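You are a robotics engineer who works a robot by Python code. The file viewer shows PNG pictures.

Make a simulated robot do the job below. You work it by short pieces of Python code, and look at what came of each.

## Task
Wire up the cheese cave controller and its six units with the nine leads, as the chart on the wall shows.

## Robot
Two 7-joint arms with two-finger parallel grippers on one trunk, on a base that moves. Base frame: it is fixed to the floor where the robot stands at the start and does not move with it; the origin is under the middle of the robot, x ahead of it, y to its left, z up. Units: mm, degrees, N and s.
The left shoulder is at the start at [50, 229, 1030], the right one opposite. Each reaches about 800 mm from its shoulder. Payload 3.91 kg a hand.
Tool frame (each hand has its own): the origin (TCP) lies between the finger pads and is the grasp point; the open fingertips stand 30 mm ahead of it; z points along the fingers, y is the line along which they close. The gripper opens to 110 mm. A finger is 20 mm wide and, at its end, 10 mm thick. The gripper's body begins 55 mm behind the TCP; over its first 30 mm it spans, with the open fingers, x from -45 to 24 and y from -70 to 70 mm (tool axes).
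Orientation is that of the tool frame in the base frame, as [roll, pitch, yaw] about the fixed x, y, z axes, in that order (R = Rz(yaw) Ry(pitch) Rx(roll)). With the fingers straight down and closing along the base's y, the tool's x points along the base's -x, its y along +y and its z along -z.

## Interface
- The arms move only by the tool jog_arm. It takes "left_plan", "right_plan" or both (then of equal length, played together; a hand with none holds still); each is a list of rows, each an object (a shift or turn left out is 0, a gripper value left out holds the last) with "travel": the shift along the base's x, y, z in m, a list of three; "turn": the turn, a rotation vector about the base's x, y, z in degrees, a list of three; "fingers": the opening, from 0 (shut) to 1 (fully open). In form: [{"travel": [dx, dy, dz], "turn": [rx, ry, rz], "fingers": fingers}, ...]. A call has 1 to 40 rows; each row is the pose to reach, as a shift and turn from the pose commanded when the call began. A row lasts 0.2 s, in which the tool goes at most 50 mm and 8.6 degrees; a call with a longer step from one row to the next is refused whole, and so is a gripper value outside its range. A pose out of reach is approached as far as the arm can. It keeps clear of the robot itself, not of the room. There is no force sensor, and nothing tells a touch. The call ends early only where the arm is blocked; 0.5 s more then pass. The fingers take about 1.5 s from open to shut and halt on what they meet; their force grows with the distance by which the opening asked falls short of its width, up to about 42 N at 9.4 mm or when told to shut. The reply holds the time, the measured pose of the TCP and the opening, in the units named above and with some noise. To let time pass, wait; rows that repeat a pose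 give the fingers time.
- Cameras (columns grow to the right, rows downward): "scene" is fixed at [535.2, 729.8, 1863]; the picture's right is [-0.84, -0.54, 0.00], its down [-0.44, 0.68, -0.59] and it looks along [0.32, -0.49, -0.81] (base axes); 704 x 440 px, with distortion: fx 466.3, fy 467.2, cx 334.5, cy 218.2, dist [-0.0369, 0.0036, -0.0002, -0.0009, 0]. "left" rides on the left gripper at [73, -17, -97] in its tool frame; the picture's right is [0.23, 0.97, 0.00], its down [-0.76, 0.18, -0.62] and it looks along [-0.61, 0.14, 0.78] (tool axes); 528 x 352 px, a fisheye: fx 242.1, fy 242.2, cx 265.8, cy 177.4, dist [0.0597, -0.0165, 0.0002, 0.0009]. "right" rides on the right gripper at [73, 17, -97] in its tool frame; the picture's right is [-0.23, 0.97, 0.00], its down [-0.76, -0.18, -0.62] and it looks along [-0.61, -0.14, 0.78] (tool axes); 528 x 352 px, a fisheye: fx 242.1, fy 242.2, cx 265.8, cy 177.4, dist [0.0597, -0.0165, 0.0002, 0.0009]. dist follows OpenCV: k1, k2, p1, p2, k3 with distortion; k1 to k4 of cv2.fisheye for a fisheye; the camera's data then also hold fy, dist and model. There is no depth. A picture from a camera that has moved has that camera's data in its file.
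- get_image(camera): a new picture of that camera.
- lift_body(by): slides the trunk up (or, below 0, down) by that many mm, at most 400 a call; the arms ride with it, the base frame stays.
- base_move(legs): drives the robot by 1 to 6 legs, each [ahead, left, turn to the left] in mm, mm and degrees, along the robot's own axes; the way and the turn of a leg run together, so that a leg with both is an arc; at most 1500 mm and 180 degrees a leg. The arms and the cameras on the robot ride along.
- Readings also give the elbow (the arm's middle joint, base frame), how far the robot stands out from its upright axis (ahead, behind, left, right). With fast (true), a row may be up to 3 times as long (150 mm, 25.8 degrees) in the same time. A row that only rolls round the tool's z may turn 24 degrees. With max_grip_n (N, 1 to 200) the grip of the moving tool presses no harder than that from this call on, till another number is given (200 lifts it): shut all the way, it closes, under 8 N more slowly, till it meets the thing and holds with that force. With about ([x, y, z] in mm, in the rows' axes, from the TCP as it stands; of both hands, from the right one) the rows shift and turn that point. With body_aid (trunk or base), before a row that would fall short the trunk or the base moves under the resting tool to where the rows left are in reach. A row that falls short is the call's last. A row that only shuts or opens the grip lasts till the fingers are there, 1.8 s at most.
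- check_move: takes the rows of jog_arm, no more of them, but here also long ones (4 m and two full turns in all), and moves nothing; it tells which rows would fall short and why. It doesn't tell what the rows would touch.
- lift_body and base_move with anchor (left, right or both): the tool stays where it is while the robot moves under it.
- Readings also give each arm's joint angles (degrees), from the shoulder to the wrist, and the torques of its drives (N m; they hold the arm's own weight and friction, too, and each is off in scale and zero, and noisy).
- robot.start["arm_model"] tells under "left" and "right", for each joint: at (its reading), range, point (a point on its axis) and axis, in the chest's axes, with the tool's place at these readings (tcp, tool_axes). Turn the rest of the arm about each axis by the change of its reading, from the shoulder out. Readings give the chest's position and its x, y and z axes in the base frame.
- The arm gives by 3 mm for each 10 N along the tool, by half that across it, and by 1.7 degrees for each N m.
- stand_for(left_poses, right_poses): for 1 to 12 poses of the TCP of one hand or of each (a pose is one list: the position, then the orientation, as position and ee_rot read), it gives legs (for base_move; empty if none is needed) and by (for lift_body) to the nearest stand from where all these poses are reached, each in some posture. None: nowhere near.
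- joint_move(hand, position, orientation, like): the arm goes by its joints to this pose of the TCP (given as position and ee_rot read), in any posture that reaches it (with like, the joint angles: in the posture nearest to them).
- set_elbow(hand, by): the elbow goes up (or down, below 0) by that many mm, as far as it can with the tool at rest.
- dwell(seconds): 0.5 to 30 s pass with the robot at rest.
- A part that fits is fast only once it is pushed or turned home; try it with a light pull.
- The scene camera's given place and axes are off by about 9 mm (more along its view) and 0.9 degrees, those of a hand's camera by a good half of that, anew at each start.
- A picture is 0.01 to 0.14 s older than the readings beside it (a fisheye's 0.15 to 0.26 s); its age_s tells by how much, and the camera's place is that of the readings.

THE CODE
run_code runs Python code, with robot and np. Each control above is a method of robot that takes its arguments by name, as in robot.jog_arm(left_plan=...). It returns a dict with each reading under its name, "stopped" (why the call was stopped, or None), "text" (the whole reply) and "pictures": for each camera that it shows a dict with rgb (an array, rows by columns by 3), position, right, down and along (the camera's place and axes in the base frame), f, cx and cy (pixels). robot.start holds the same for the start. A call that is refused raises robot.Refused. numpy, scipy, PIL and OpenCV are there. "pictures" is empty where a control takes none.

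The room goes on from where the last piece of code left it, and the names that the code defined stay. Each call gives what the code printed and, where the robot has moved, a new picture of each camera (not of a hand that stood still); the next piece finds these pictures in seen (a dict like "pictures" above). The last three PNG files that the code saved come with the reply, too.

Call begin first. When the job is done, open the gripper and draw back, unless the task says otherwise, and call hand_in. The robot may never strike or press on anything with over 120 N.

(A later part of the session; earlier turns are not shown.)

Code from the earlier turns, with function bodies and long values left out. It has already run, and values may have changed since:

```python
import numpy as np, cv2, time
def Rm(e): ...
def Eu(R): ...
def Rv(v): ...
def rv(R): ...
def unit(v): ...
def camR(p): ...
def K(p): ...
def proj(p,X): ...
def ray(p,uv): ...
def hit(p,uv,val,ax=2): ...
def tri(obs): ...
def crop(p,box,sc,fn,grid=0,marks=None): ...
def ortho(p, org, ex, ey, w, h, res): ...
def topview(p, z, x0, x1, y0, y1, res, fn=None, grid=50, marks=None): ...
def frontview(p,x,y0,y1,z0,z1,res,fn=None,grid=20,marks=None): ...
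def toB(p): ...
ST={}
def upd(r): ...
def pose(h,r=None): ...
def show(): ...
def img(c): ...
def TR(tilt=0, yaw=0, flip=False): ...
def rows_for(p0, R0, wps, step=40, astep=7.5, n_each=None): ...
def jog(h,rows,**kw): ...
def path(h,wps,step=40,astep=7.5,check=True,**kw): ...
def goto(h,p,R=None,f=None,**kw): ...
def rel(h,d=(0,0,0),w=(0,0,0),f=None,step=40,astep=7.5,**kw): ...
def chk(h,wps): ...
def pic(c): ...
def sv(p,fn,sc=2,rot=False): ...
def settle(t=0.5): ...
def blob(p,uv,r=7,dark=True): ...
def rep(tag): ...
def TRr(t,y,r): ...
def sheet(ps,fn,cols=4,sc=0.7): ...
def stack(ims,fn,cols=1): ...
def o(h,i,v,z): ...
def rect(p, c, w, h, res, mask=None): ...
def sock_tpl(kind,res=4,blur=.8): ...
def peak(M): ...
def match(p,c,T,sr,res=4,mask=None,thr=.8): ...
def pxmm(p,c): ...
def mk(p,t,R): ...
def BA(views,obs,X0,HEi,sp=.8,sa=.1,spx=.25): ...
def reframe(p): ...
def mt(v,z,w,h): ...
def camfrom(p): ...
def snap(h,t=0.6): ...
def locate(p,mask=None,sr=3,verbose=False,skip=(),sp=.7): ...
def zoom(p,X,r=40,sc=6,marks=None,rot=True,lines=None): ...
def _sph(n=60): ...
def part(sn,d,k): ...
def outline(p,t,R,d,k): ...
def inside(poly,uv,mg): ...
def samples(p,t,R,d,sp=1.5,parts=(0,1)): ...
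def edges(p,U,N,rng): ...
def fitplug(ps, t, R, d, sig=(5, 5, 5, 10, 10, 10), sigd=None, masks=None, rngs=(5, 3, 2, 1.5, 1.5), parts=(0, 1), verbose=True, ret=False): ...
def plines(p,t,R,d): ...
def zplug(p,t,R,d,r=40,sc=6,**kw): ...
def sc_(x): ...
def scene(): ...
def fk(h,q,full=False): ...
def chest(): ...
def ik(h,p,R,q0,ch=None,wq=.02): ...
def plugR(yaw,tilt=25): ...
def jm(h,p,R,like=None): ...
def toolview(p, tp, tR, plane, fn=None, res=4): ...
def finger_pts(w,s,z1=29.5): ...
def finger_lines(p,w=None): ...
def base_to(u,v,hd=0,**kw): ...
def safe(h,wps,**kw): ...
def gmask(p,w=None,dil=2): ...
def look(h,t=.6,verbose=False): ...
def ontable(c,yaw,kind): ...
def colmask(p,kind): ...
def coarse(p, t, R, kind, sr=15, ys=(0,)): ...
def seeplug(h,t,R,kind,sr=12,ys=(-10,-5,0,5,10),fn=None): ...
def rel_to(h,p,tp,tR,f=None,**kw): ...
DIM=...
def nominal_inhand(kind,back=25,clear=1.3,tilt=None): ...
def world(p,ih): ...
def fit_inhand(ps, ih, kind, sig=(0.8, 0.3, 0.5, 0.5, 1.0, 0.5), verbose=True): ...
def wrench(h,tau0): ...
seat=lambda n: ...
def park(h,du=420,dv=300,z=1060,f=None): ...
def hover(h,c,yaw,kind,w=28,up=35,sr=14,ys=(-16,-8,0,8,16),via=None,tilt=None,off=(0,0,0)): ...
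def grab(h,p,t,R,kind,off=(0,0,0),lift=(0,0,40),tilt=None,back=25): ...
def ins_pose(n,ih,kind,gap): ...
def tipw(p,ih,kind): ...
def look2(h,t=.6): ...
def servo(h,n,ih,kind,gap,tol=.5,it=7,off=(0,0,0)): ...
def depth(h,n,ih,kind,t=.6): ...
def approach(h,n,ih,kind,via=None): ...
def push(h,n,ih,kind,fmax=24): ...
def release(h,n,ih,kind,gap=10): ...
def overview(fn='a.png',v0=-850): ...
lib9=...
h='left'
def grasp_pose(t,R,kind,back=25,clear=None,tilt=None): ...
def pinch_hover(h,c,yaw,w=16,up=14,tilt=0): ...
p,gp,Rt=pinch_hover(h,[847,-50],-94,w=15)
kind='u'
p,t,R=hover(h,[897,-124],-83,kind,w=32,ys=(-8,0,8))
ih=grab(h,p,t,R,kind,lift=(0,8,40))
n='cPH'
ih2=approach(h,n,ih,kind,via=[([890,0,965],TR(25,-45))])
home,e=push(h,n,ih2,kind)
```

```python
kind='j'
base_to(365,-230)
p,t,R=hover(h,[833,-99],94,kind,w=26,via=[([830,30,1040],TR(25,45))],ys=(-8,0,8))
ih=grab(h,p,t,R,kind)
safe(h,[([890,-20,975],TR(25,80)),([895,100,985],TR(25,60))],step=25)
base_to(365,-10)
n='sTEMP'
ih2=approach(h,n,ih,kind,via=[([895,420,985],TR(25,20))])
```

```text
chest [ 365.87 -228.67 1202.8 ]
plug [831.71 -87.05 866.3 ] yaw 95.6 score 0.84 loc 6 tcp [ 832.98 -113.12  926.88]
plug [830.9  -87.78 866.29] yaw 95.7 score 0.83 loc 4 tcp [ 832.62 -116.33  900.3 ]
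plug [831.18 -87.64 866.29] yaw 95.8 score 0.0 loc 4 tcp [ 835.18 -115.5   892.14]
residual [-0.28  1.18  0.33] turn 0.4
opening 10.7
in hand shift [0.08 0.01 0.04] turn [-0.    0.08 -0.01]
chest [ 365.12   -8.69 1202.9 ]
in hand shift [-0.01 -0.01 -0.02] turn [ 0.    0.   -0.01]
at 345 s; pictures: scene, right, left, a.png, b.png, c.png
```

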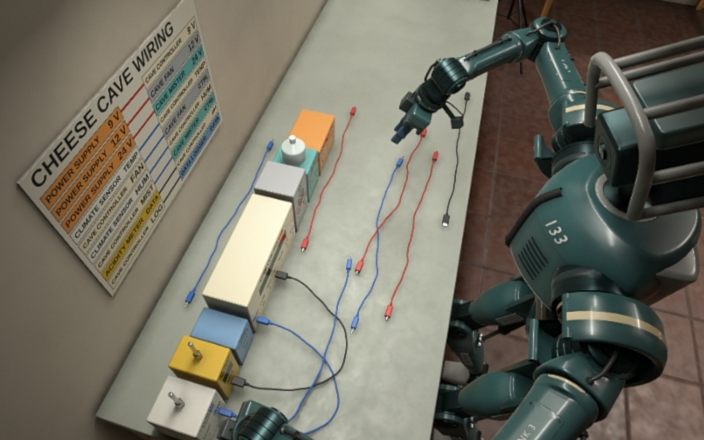

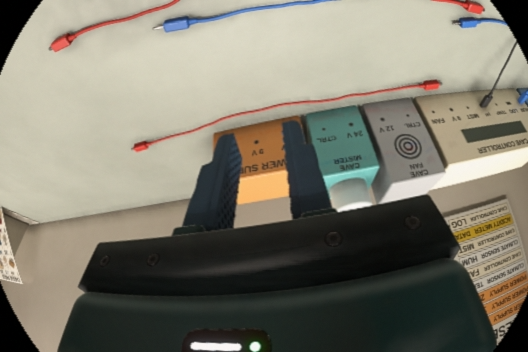

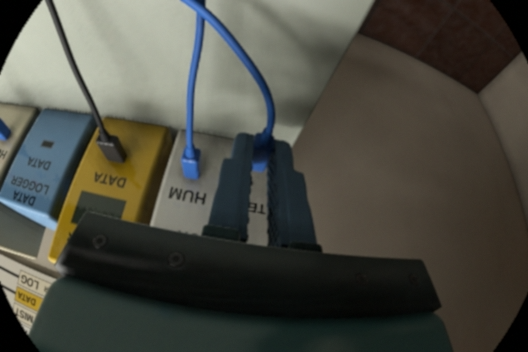

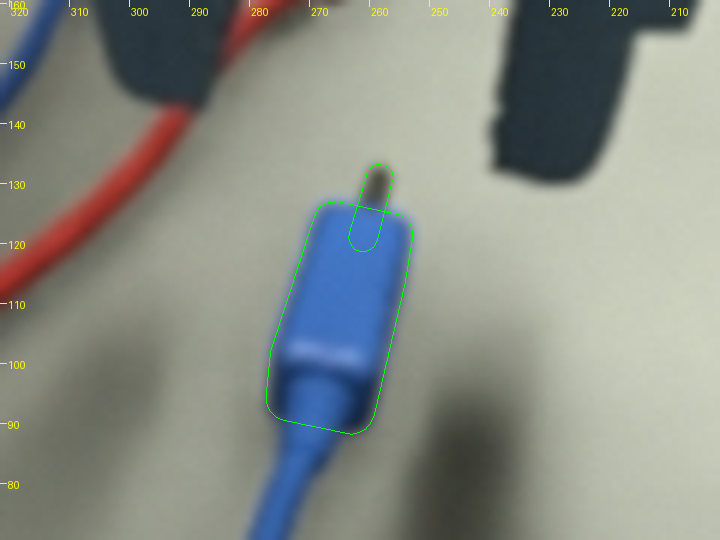

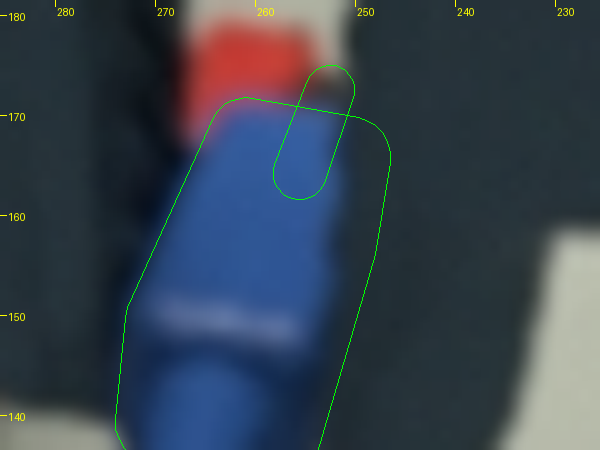

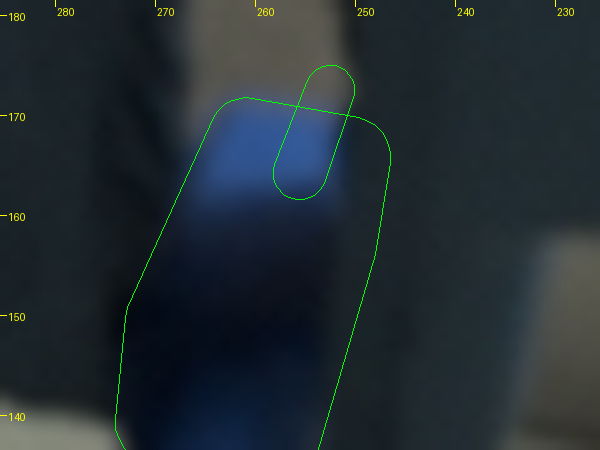

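```python
home,e=push(h,n,ih2,kind); print(home,e)
if home and release(h,n,ih2,kind):
    park(h,dv=420); overview('b.png')
```

```text
servo [12.17  0.52 -0.05] [-0.09 -0.17 -0.14] n 9
 servo [-0.39  0.77  0.16] [-0.1  -0.16 -0.19] n 9
 servo [-0.55 -0.15  0.36] [-0.04 -0.15 -0.07] n 9
 cmd 2.6 tip [ 3.22 -0.21 -0.09] n 9 F [-1.3   1.28  2.43]
 cmd 5.6 tip [ 4.84 -0.16  0.07] n 8 F [3.14 0.62 2.22]
 cmd 8.6 tip [ 5.43 -0.13  0.11] n 8 F [4.17 0.44 2.48]
 cmd 11.6 tip [ 8.55 -0.01  0.13] n 8 F [5.09 1.91 1.33]
 cmd 14.6 tip [10.   -0.11 -0.03] n 8 F [8.49 2.2  1.94]
 cmd 17.6 tip [13.35 -0.05 -0.01] n 8 F [8.28 2.4  0.44]
 cmd 19.6 tip [14.6  -0.04  0.02] n 8 F [9.42 2.54 2.36]
 cmd 21.6 tip [14.96 -0.17 -0.23] n 8 F [15.15  3.59  1.34]
 cmd 23.6 tip [14.69 -0.06 -0.1 ] n 8 F [20.74  4.84 -0.23]
True [14.69 -0.06 -0.1 ]
 pull test: moved 0.0 F [-6.14 -1.41 -0.38]
 seated sTEMP [ 0.66 -0.14 -0.06] [ 2.59  0.26 -0.13]
at 367 s; pictures: scene, left, a.png, b.png
```

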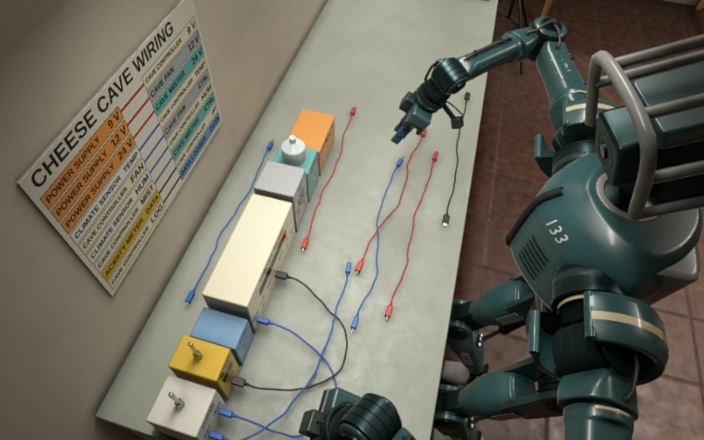

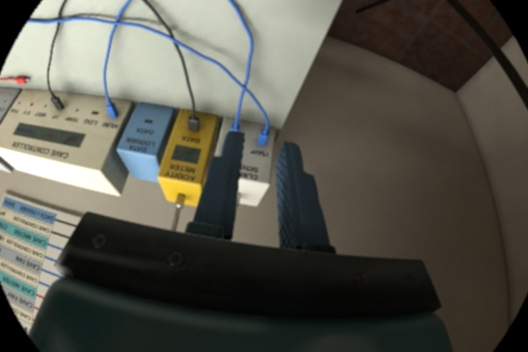

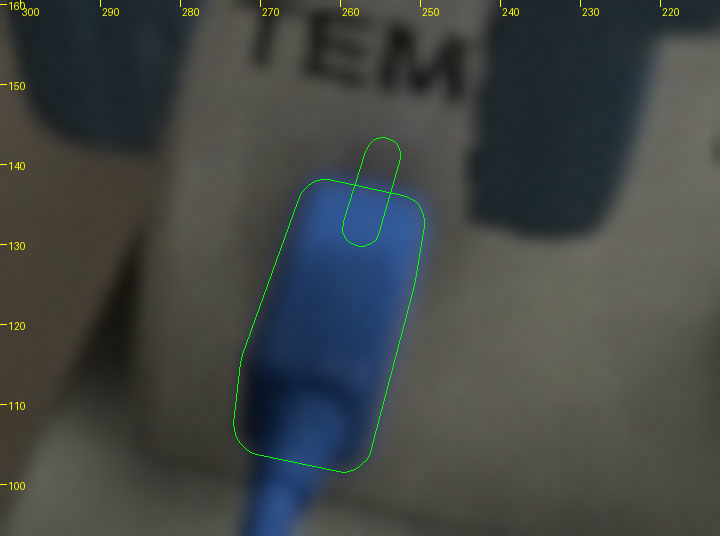

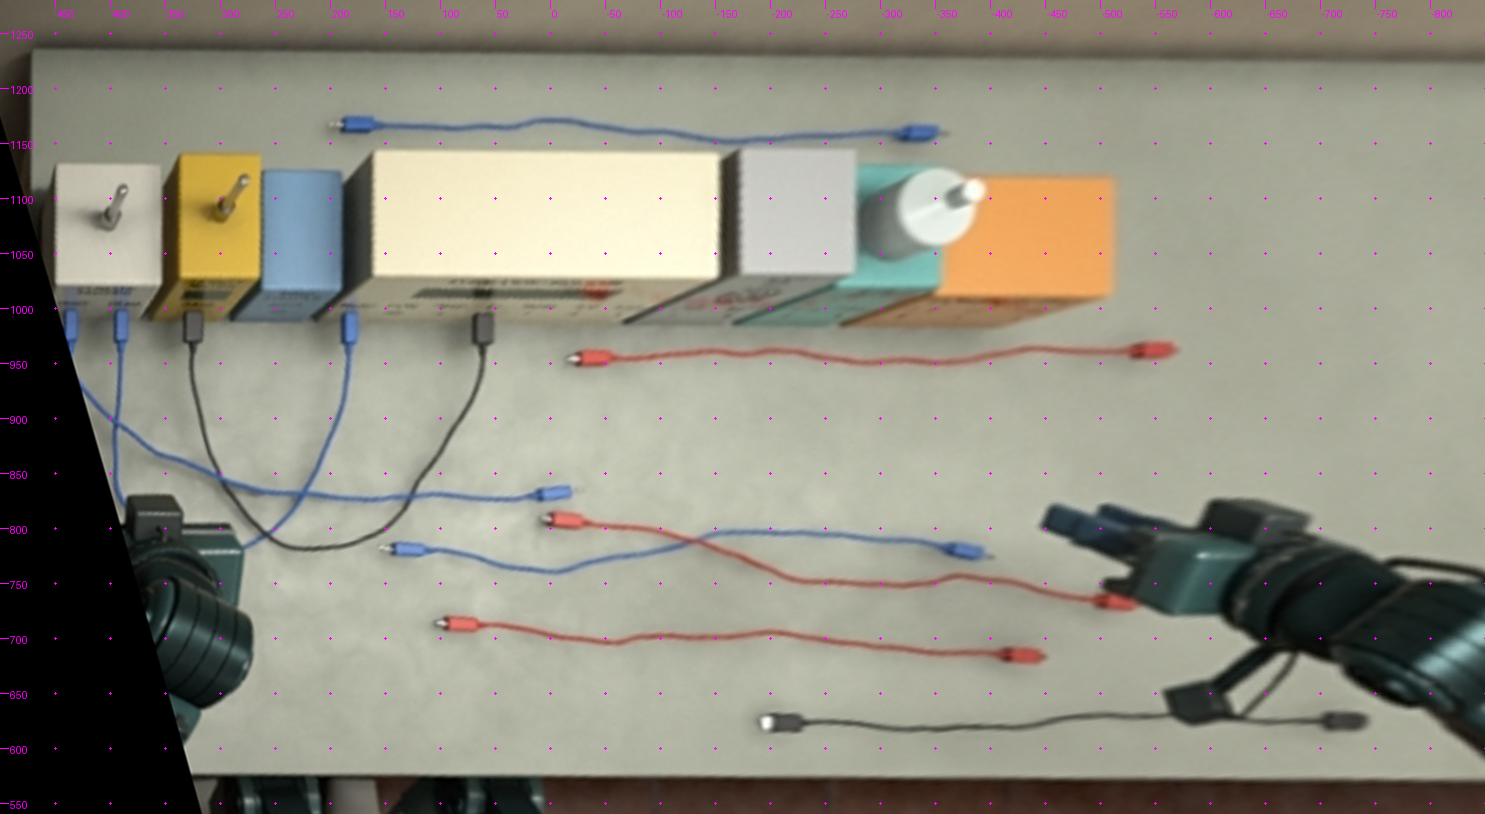

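```python
p,t,R=hover(h,[833,-3],-87,kind,w=22,via=[([830,150,1020],TR(25,-45))],ys=(-8,0,8))
t2,R2=ontable([808,-15],87,'b'); s,t2,R2=coarse(p,t2,R2,'b',8,(-6,0,6)); t2,R2,d=fitplug([p],t2,R2,DIM['b'],sig=(3,3,.05,.1,.1,6),masks=[gmask(p)],parts=(0,))
print(R.T@(t2-t))
zoom(p,t,60,6,lines=plines(p,t,R,DIM['j'])+plines(p,t2,R2,DIM['b'])).save('a.png')
```

```text
plug [833.97 -18.27 866.3 ] yaw -83.4 score 0.8 loc 10 tcp [833.84  11.34 925.41]
fit [807.44 -12.96 866.9 ] [-0.    0.   92.04]  n 37 med 0.41 out 0.08
[ -8.35 -25.73   0.61]
at 371 s; pictures: scene, left, a.png
```

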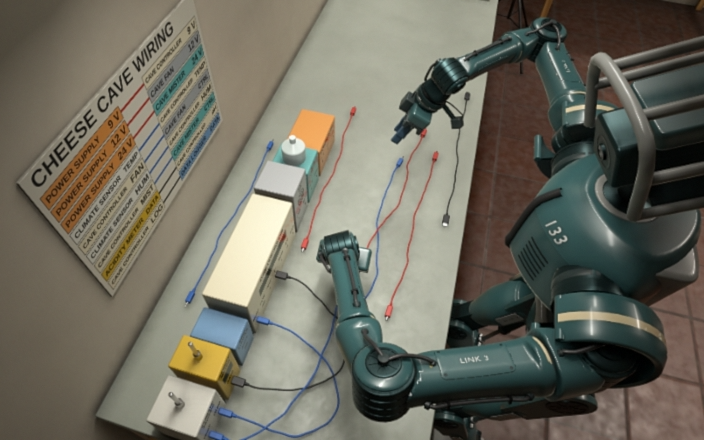

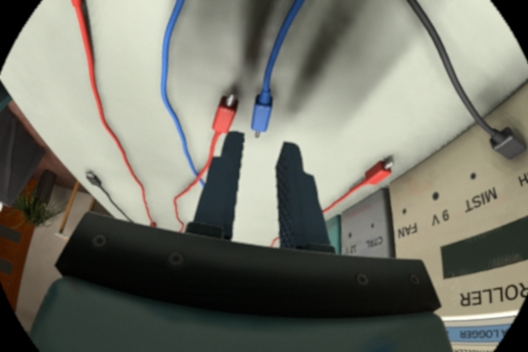

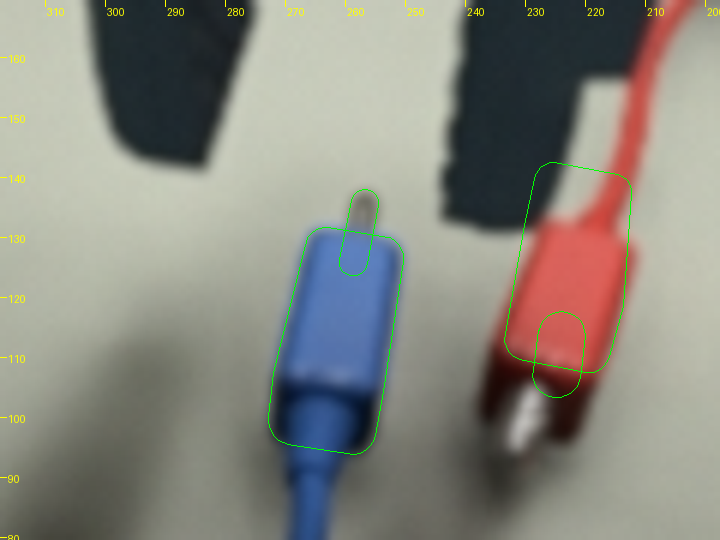

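```python
off=R[:,1]*(ST[h+'_opening']/2-6.9)
for i in range(4):
    gp,gR=grasp_pose(t,R,kind); e=gp+off+[0,0,14]-p['tp']
    if np.linalg.norm(e)<1.1: break
    rel_to(h,p,gp+off+[0,0,14],gR,step=10); p,t,R=seeplug(h,t,R,kind,sr=0)
print(e)
ih=grab(h,p,t,R,kind,off=off,lift=(0,6,40))
n='cTEMP'
ih2=approach(h,n,ih,kind,via=[([875,70,975],TR(25,-45))])
```

```text
plug [834.07 -18.51 866.29] yaw -83.7 score 0.0 loc 6 tcp [835.59  10.97 906.94]
plug [834.07 -18.46 866.29] yaw -83.6 score 0.0 loc 6 tcp [836.2    8.91 905.94]
plug [834.18 -18.35 866.29] yaw -83.7 score 0.0 loc 6 tcp [834.43  10.15 905.92]
[0.62 0.19 0.54]
plug [834.15 -18.44 866.29] yaw -83.7 score 0.69 loc 6 tcp [834.67   9.21 902.74]
plug [834.11 -18.47 866.29] yaw -83.6 score 0.0 loc 6 tcp [835.34   9.56 902.19]
plug [834.16 -18.62 866.29] yaw -83.5 score 0.0 loc 6 tcp [835.39   9.6  901.78]
plug [834.09 -18.25 866.29] yaw -83.6 score 0.0 loc 6 tcp [835.04   9.27 901.56]
residual [-1.18 -0.04 -9.1 ] turn 1.1
STOPPED stopped in row 1 (left hand): the arm was blocked; the commanded pose is now the measured one
opening 20.1
Traceback (most recent call last):
  File "code58", line 8, in <module>
    ih=grab(h,p,t,R,kind,off=off,lift=(0,6,40))
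AssertionError: bad grip
at 383 s; pictures: scene, left
```

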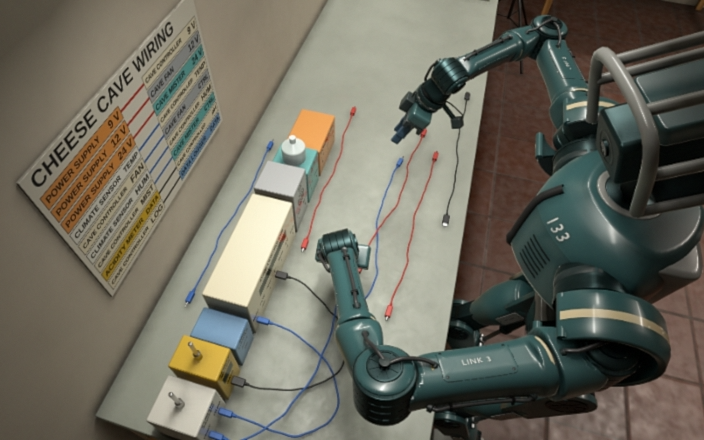

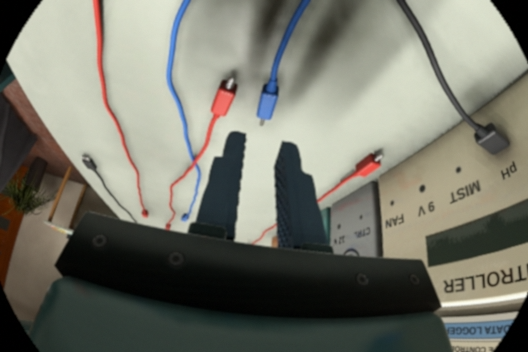

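```python
old=lib9[lib9.index("def grab("):lib9.index("    # the plug in the hand")]
new='''def grab(h,p,t,R,kind,off=(0,0,0),lift=(0,0,40),tilt=None,back=25):
    off=np.array(off,float); gp,gR=grasp_pose(t,R,kind,back,tilt=tilt)
    def blocked(zt):
        if p['tp'][2]-zt>3.6:
            rel(h,(0,0,25),step=10); raise RuntimeError('descent blocked by %.1f'%(p['tp'][2]-zt))
    for up in (16,7):
        rel_to(h,p,gp+off+[0,0,up],gR,step=15); zt=gp[2]+up
        p,t,R=seeplug(h,t,R,kind,sr=5 if up==16 else 0,ys=(0,)); gp,gR=grasp_pose(t,R,kind,back,tilt=tilt)
    blocked(zt); low=0
    for i in range(4):
        e=Rv([0,0,-Eu(R)[2]])@(gp+off-p['tp']); a=np.linalg.norm(rv(gR@p['tR'].T))
        if abs(e[0])<1.3 and abs(e[1])<2 and abs(e[2])<.8 and a<3 or i==3: break
        if i>0: low+=-e[2]
        if low>4.5: rel(h,(0,0,25),step=10); raise RuntimeError('descent blocked')
        rel_to(h,p,gp+off,gR if a>1.5 else p['tR'],step=5)
        p,t,R=seeplug(h,t,R,kind,sr=0); gp,gR=grasp_pose(t,R,kind,back,tilt=tilt); blocked(gp[2])
'''
lib9=lib9.replace(old,new)
lib9+='''
def pinch(h,c,yaw,w=16,tilt=0):
    p,gp,Rt=pinch_hover(h,c,yaw,w,tilt=tilt)
    rel_to(h,p,gp+[0,0,6],Rt,step=8); p=look(h)
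    if p['tp'][2]-gp[2]>9.5: rel(h,(0,0,25)); raise RuntimeError('blocked')
    rel_to(h,p,gp,Rt,step=4); p=look(h); e=p['tp']-gp; print('pinch at',e,p['n'])
    if e[2]>3.5: rel(h,(0,0,25)); raise RuntimeError('blocked')
    if e[2]>.8: rel(h,(0,0,-e[2]))
    rel(h,f=0); settle(); print('opening',ST[h+'_opening'])
'''
exec(lib9); open('lib9.py','w').write(lib9)
p=look(h); show(); topview(p,862,780,900,-60,90,6,'a.png',grid=10)
```

```text
left [835.34  14.52 937.8 ] [-178.9    25.3    96.27] open 20.1 q [90.2, 26.7, -107.8, 93.4, 100.5, -48.9, -23.6] elb [ 695.06  346.24 1200.  ]
right [ 784.31 -304.64 1059.2 ] [ 179.6    25.1  -179.73] open 27.9 q [101.3, 77.6, -96.5, 129.8, 74.7, -76.6, 54.6] elb [ 506.34 -530.03 1221.9 ]
base [365.98  -7.9 ] 0.47 chest [ 364.47   -7.35 1207.1 ] out [527.0, 295.0, 419.0, 590.0] t 383.5
at 383 s; pictures: scene, a.png
```

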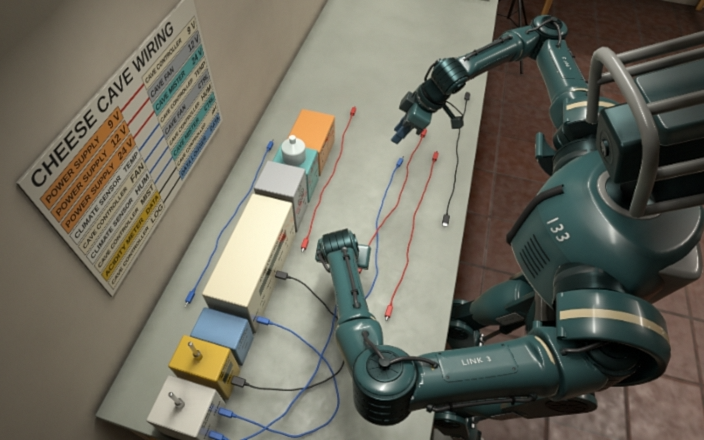

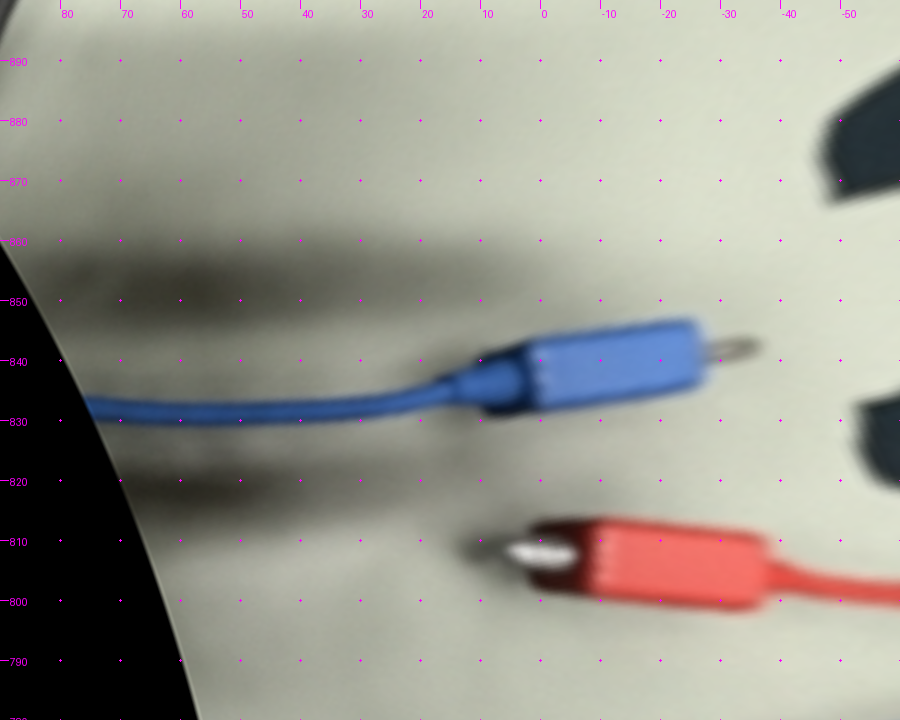

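```python
rel(h,f=24/110)
t,R=ontable([838.5,-5],-82,kind); p,t,R=seeplug(h,t,R,kind,sr=8,ys=(-5,0,5)); print(ST[h+'_opening'])
ih=grab(h,p,t,R,kind,off=R[:,1]*1.5,lift=(0,6,40))
n='cTEMP'
ih2=approach(h,n,ih,kind,via=[([875,70,975],TR(25,-45))])
```

```text
plug [839.2  -17.14 866.3 ] yaw -82.2 score 0.81 loc 12 tcp [835.66  14.56 938.82]
23.9
plug [839.54 -17.51 866.29] yaw -82.0 score 0.75 loc 7 tcp [836.09   9.77 908.64]
plug [839.47 -17.25 866.29] yaw -81.9 score 0.0 loc 4 tcp [837.34  12.33 898.84]
plug [839.69 -17.33 866.29] yaw -81.7 score 0.0 loc 4 tcp [837.23  10.99 893.91]
plug [839.82 -17.41 866.29] yaw -81.8 score 0.0 loc 4 tcp [837.45  11.13 892.17]
residual [ 0.19 -0.21  0.29] turn 0.4
opening 10.6
in hand shift [ 0.02 -0.09 -0.12] turn [-0.01  0.09  0.03]
in hand shift [ 0.01 -0.02 -0.01] turn [-0.    0.03 -0.  ]
at 396 s; pictures: scene, left, b.png, c.png
```

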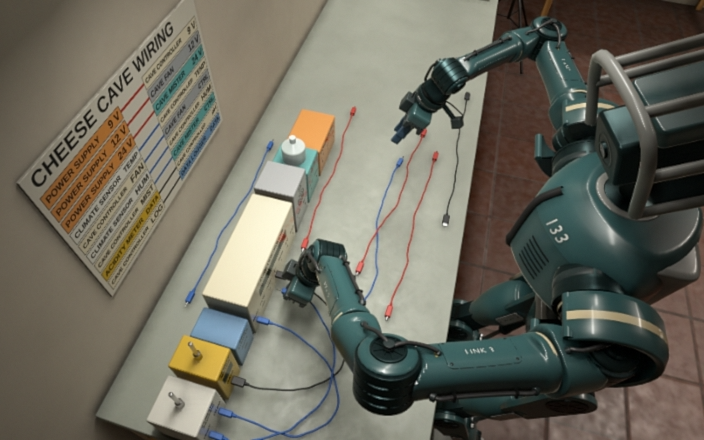

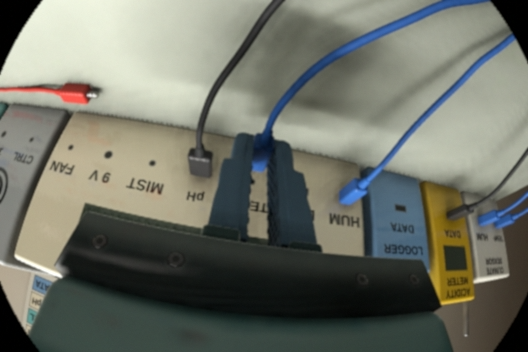

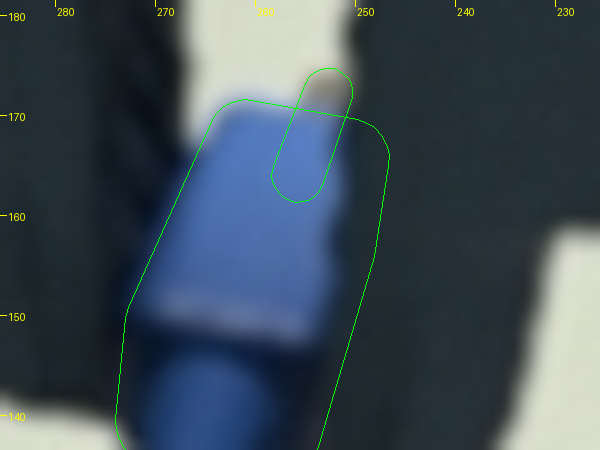

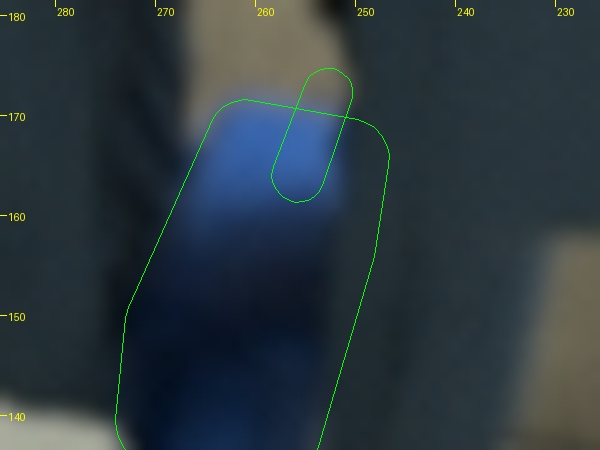

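```python
home,e=push(h,n,ih2,kind); print(home,e)
if home and release(h,n,ih2,kind):
    park(h,dv=400); overview('b.png')
ql=np.array(ST['left_joint angles']); qr=np.array(ST['right_joint angles'])
for hh,qq in(('right',qr),('left',ql)):
  for cu in (250,300,365):
    for yaw in (90,-90):
        s=''
        for dv in range(500,-601,-100):
            q,e,m=ik(hh,[623,dv,892],TR(25,yaw),qq,(np.array([cu,0,1200]),np.eye(3)))
            s+=' %4s'%('%d'%m if e<1 else '-')
        print(hh,cu,yaw,s)
```

```text
servo [11.52  1.22 -0.83] [-0.12 -0.28  0.17] n 19
 servo [-0.62 -0.52 -0.07] [-0.11 -0.26  0.18] n 19
 cmd 2.6 tip [ 3.54  0.19 -0.08] n 17 F [ 2.53  0.   -0.86]
 cmd 5.6 tip [ 5.37  0.2  -0.09] n 18 F [ 4.49  0.54 -1.04]
 cmd 8.6 tip [ 8.08  0.17 -0.08] n 18 F [4.55 0.47 0.41]
 cmd 11.6 tip [ 9.18  0.12 -0.12] n 18 F [ 8.57 -1.42 -2.03]
 cmd 14.6 tip [10.69  0.13 -0.15] n 18 F [13.35 -1.24 -2.81]
 cmd 17.6 tip [14.32  0.08 -0.18] n 19 F [ 9.92 -0.38 -1.83]
 cmd 19.6 tip [14.62  0.08 -0.2 ] n 20 F [12.29 -1.32 -3.42]
 cmd 21.6 tip [14.66  0.08 -0.24] n 19 F [20.59 -2.39 -4.83]
True [14.66  0.08 -0.24]
 pull test: moved 0.01 F [-4.04  0.41 -1.08]
 seated cTEMP [ 0.54  0.13 -0.05] [ 3.41  0.29 -0.29]
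right 250 90     -    -    -   17   35   33   27   27   33   46   43   30
right 250 -90     -    -    -    -    0    -    -    2   15   23   33   42
right 300 90     -    -    -   17   35   23   17   17   24   37   45   36
right 300 -90     -    -    -    -    -    -    -    0   10   19   28   43
right 365 90     -    -    -   16   26   13    5    5   13   27   38   38
right 365 -90     -    -    -    -    -    -    -    -    4    7   18   33
left 250 90    34   26   15    1    -    0    -    -    -    -    -    -
left 250 -90    43   42   33   27   27   33   34   15    -    -    -    -
left 300 90    28   19    9    0    -    -    -    -    -    -    -    -
left 300 -90    37   37   24   17   17   23   33   16    -    -    -    -
left 365 90    18    7    3    -    -    -    -    -    -    -    -    -
left 365 -90    32   27   13    5    5   12   26   15    -    -    -    -
at 417 s; pictures: scene, left, a.png, b.png
```

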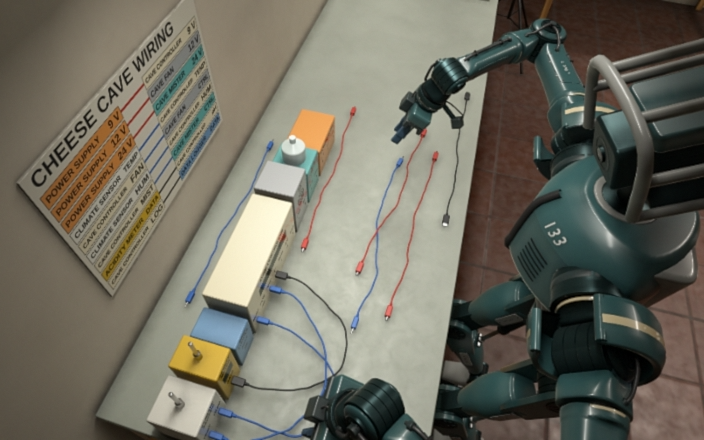

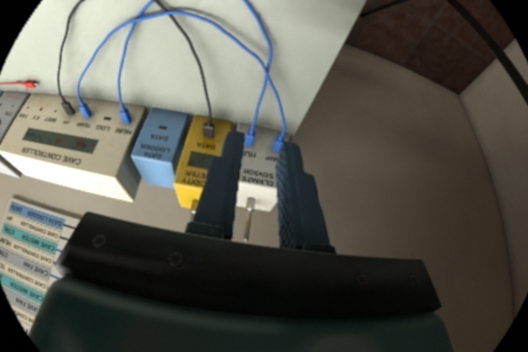

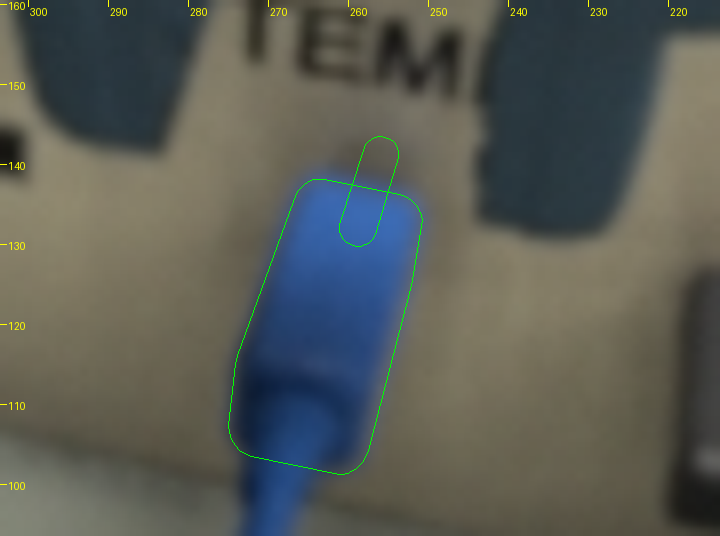

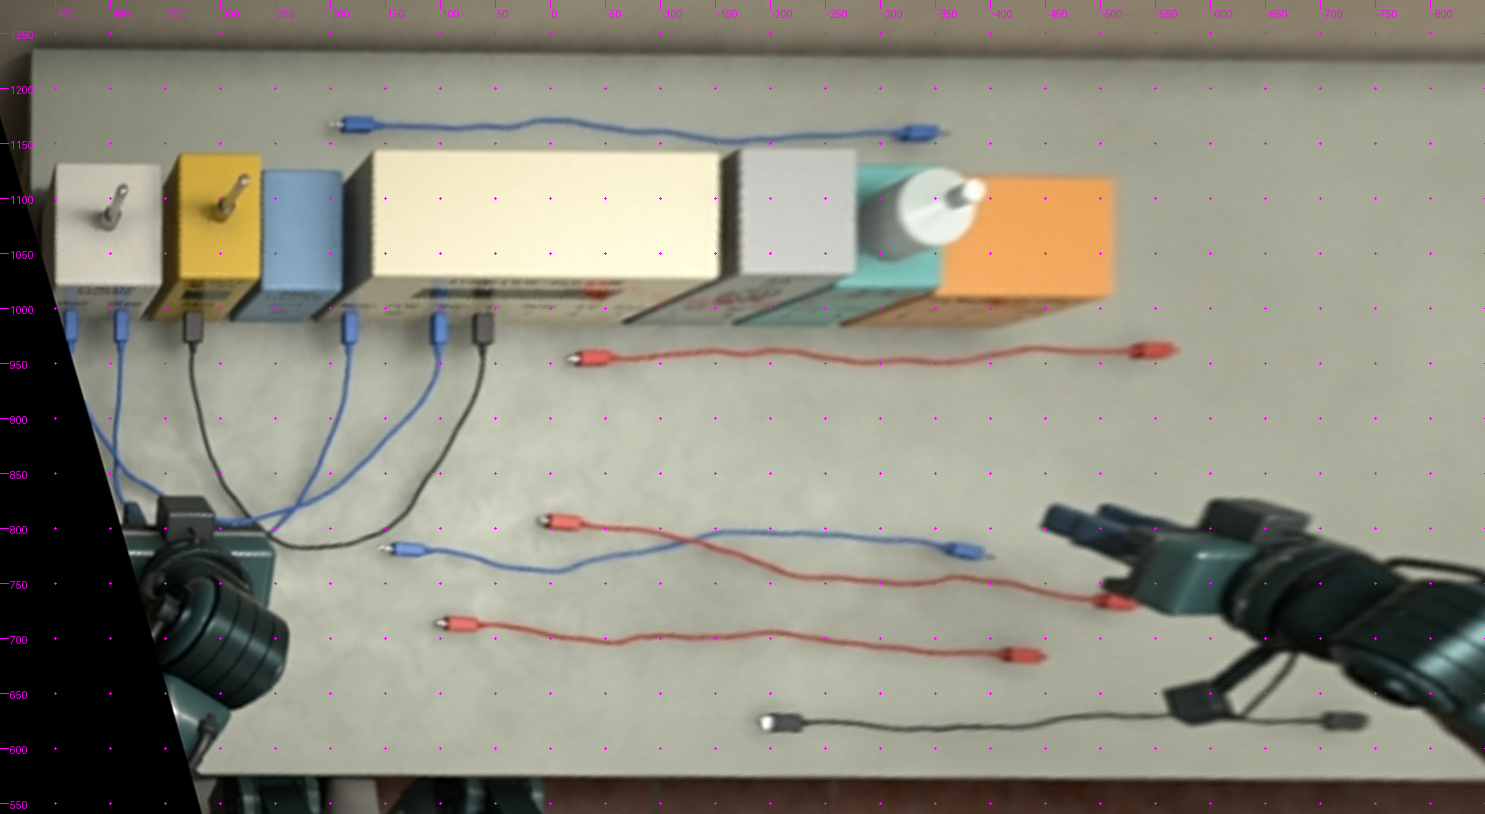

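```python
park('left',du=400,dv=250); base_to(320,150)
h='right';kind='u'
p,t,R=hover(h,[623,-215],90,kind,w=32,via=[([720,-220,1030],TR(25,45))],ys=(-8,0,8)); show()
```

```text
chest [ 319.98  147.87 1198.7 ]
plug [ 625.01 -201.77  864.7 ] yaw 90.5 score 0.73 loc 0 tcp [ 623.   -229.52  926.87]
left [ 720.93  402.55 1061.  ] [ 179.8    24.8  -179.33] open 21.6 q [124.5, 65.5, -119.4, 133.4, 78.4, -72.3, 68.4] elb [ 482.4   654.35 1270.1 ]
right [ 623.33 -229.03  926.7 ] [179.9   24.8  -89.93] open 32.1 q [84.9, 99.4, -104.4, 117.0, 107.4, -65.9, -79.5] elb [ 346.43 -388.5  1191.9 ]
base [322.02 147.37] 1.07 chest [ 321.93  148.86 1196.1 ] out [427.0, 295.0, 570.0, 595.0] t 424.2
at 424 s; pictures: scene, right, left, a.png
```

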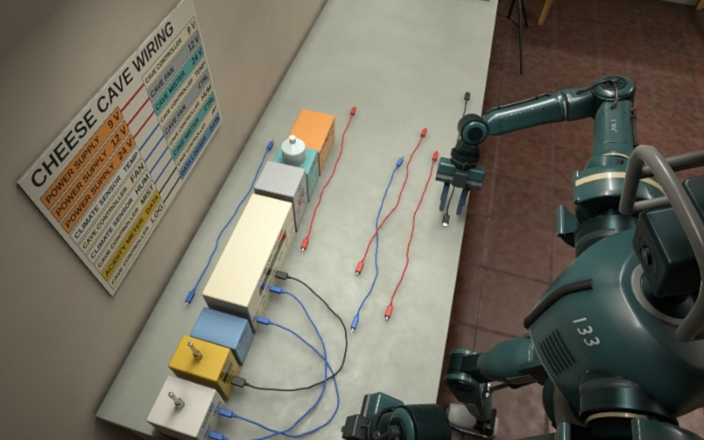

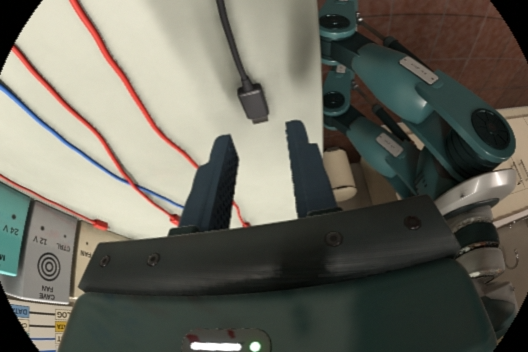

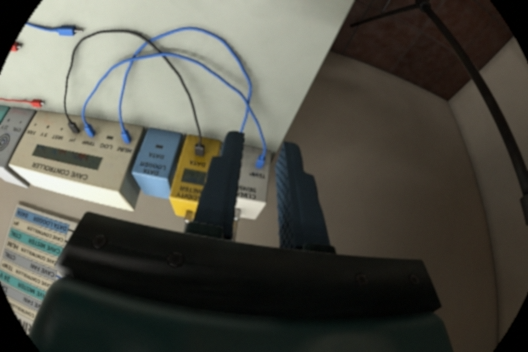

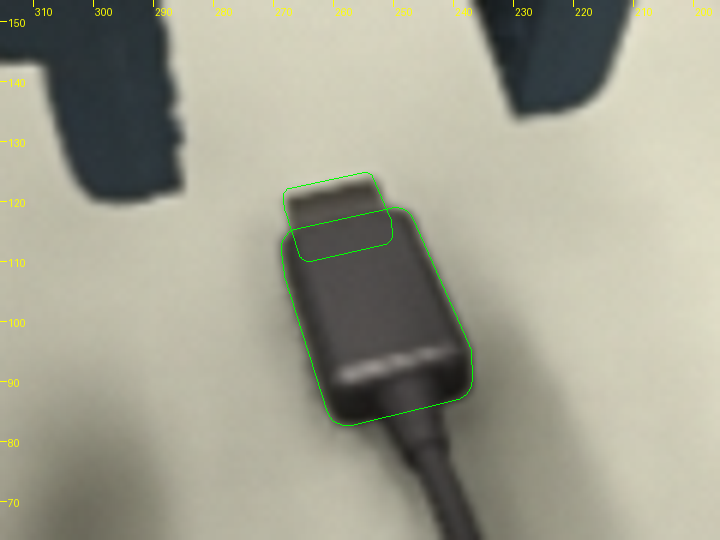

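```python
ih=grab(h,p,t,R,kind)
safe(h,[([640,-100,980],TR(25,85)),([660,120,1040],TR(25,75))],step=30)
base_to(340,300)
print(chk(h,[([680,380,1080],TR(25,60))])['text']); show(); overview('a.png')
```

```text
plug [ 625.   -202.41  864.7 ] yaw 90.4 score 0.7 loc 0 tcp [ 625.41 -229.78  907.44]
plug [ 625.07 -202.82  864.69] yaw 90.1 score 0.0 loc 0 tcp [ 625.22 -231.67  898.43]
plug [ 624.76 -201.78  864.69] yaw 90.2 score 0.0 loc 0 tcp [ 624.67 -228.9   892.63]
residual [-1.29 -0.19 -0.77] turn 0.4
opening 15.4
in hand shift [ 0.16  0.17 -0.04] turn [-0.    0.08 -0.01]
chest [ 339.39  300.42 1196.5 ]
every row is in reach
left [ 738.7  555.9 1061. ] [ 179.8    24.9  -178.93] open 21.6 q [124.3, 65.5, -119.6, 133.4, 78.1, -72.2, 68.5] elb [ 504.87  808.1  1270.1 ]
right [ 681.13  272.6  1043.5 ] [-180.     25.   -104.33] open 15.4 q [96.0, 40.1, -91.8, 129.9, 87.8, -64.5, 17.0] elb [ 648.12 -105.23 1218.5 ]
base [336.91 304.79] 1.17 chest [ 339.39  300.42 1196.5 ] out [427.0, 295.0, 569.0, 472.0] t 436.2
at 436 s; pictures: scene, right, left, b.png, a.png
```

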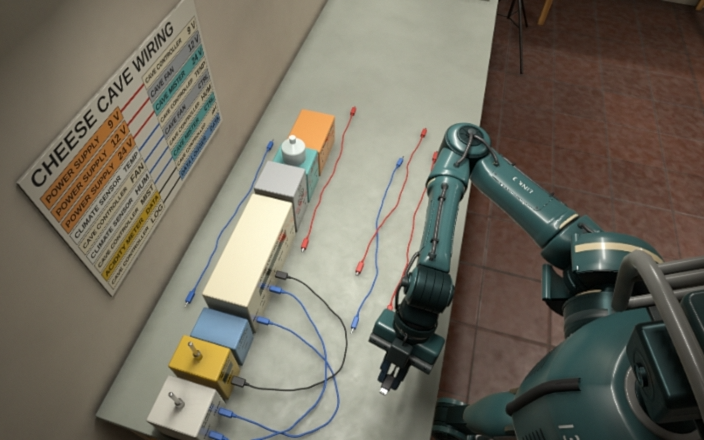

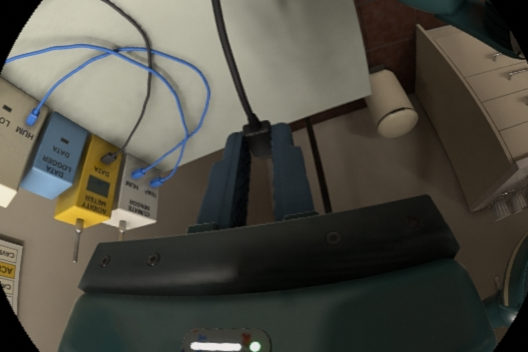

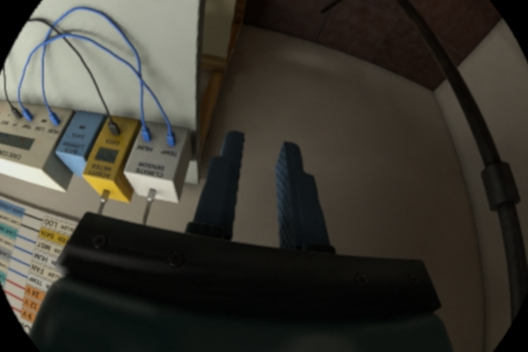

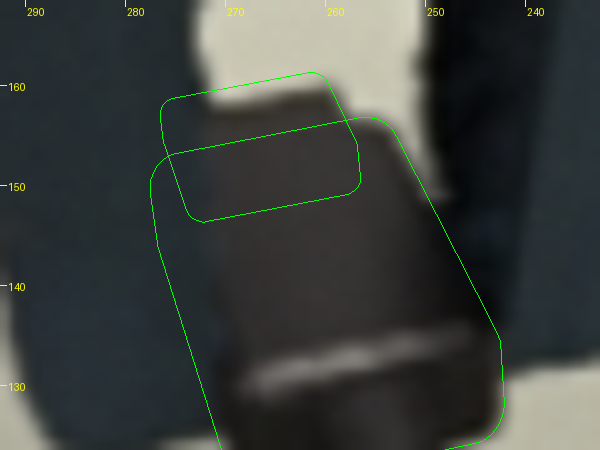

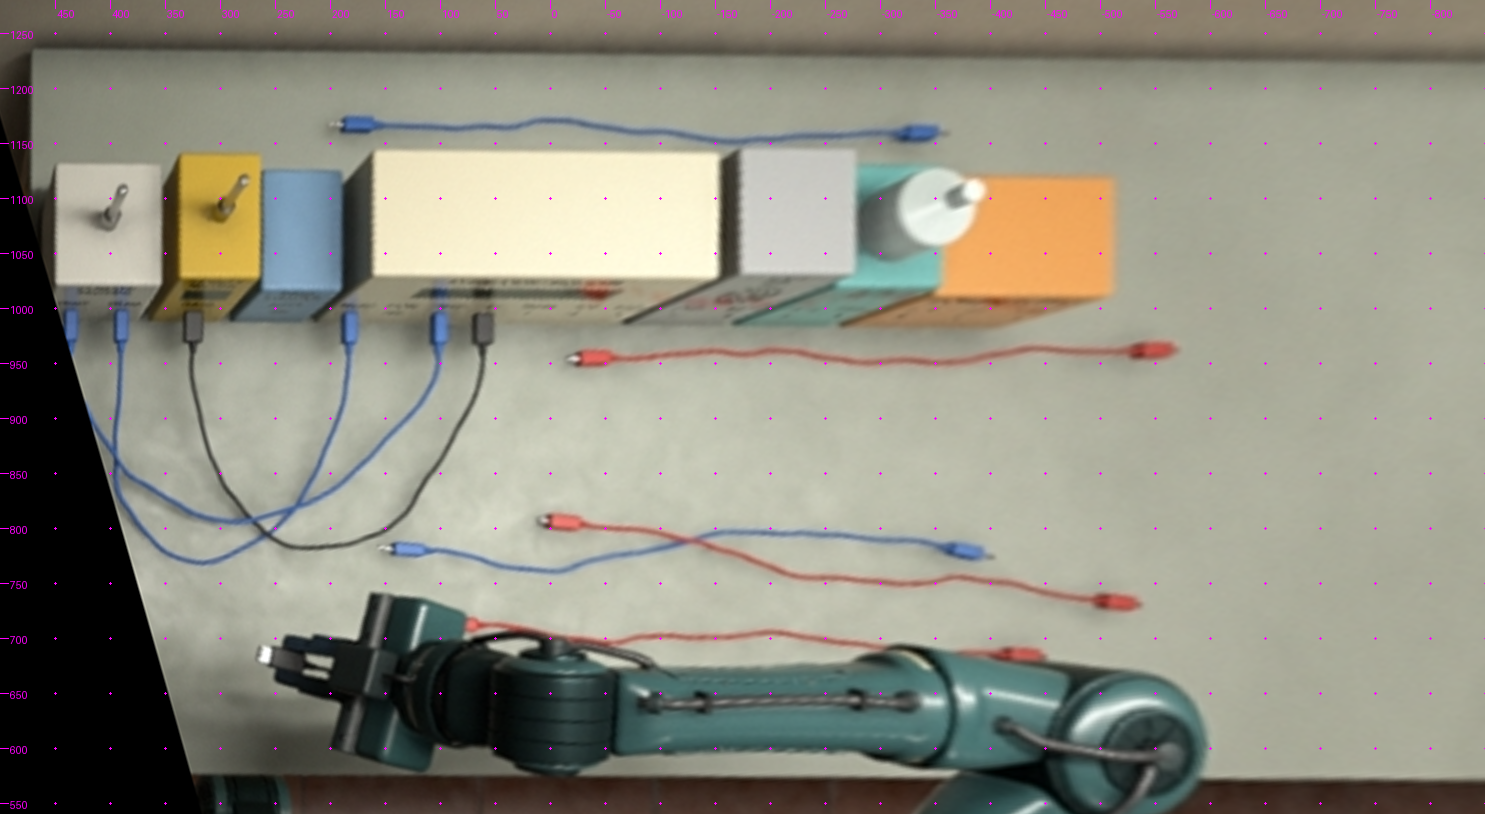

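```python
safe(h,[([680,380,1080],TR(25,60))],step=25)
safe(h,[([760,300,1030],TR(25,25))],step=25)
base_to(365,290)
n='dDATA'
ih2=approach(h,n,ih,kind,via=[([860,260,990],TR(25,5))]); show()
```

```text
chest [ 365.8   289.92 1197.9 ]
in hand shift [-0.    0.01 -0.02] turn [-0.    0.02  0.01]
left [ 764.95  544.09 1061.4 ] [ 179.8    24.9  -178.93] open 21.6 q [124.2, 65.5, -119.7, 133.5, 77.8, -72.0, 68.6] elb [ 529.99  799.23 1268.5 ]
right [934.34 255.87 927.4 ] [-179.6    25.5  -179.93] open 15.4 q [87.1, 16.8, -104.1, 82.7, 63.2, -67.2, 76.3] elb [ 726.56    0.04 1176.4 ]
base [366.21 288.45] 1.67 chest [ 365.47  290.22 1197.9 ] out [590.0, 295.0, 570.0, 367.0] t 443.3
at 443 s; pictures: scene, right, left, c.png
```

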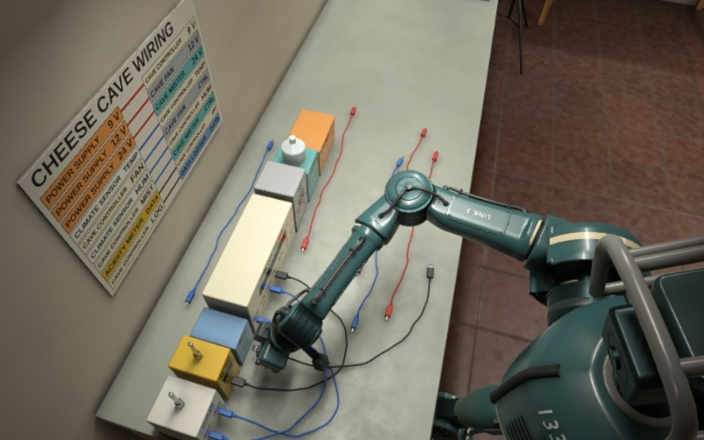

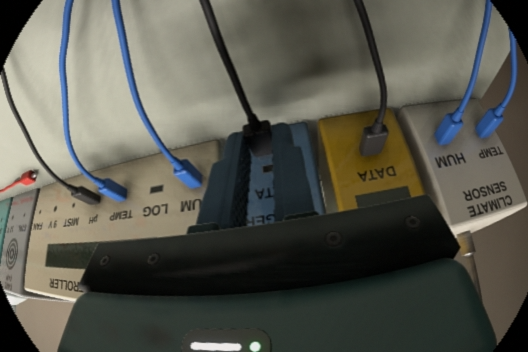

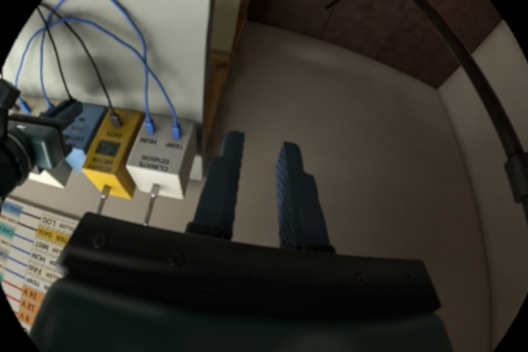

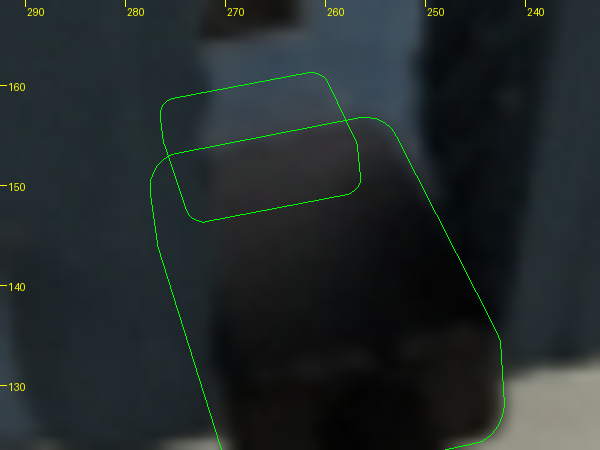

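```python
home,e=push(h,n,ih2,kind); print(home,e)
if home and release(h,n,ih2,kind):
    park(h,dv=400); base_to(310,-20); overview('b.png')
```

```text
servo [10.65 -0.57  0.99] [0.29 0.24 0.04] n 17
 servo [ 0.5   0.56 -0.94] [0.29 0.29 0.02] n 19
 servo [ 0.79 -0.37 -0.87] [0.3  0.31 0.04] n 18
 servo [ 0.77 -0.37  0.69] [0.3  0.3  0.05] n 17
 servo [ 0.28  1.16 -0.3 ] [0.29 0.3  0.04] n 19
 servo [0.58 0.19 0.78] [0.29 0.29 0.03] n 18
 servo [ 0.86 -0.82 -0.24] [0.3  0.32 0.04] n 18
 cmd 1.1 tip [0.59 0.19 0.17] n 17 F [-2.17 -1.85  1.58]
 cmd 4.1 tip [ 2.87  0.25 -0.1 ] n 17 F [ 0.77 -1.81  1.61]
 cmd 7.1 tip [ 4.4   0.26 -0.13] n 17 F [5.5  0.42 0.95]
 cmd 10.1 tip [ 5.47  0.25 -0.14] n 17 F [8.54 1.03 0.66]
 cmd 13.1 tip [ 9.91  0.23 -0.17] n 16 F [ 8.07  0.21 -0.03]
 cmd 15.1 tip [10.16  0.25 -0.21] n 16 F [10.49  1.74 -0.23]
 cmd 17.1 tip [10.22  0.25 -0.22] n 16 F [13.89  2.81 -0.08]
True [10.22  0.25 -0.22]
 pull test: moved -0.02 F [-4.03  0.35 -0.57]
 seated dDATA [ 0.79  0.09 -0.06] [-1.49 -0.3  -0.26]
chest [ 308.33  -21.32 1197.8 ]
at 472 s; pictures: scene, right, left, a.png, b.png
```

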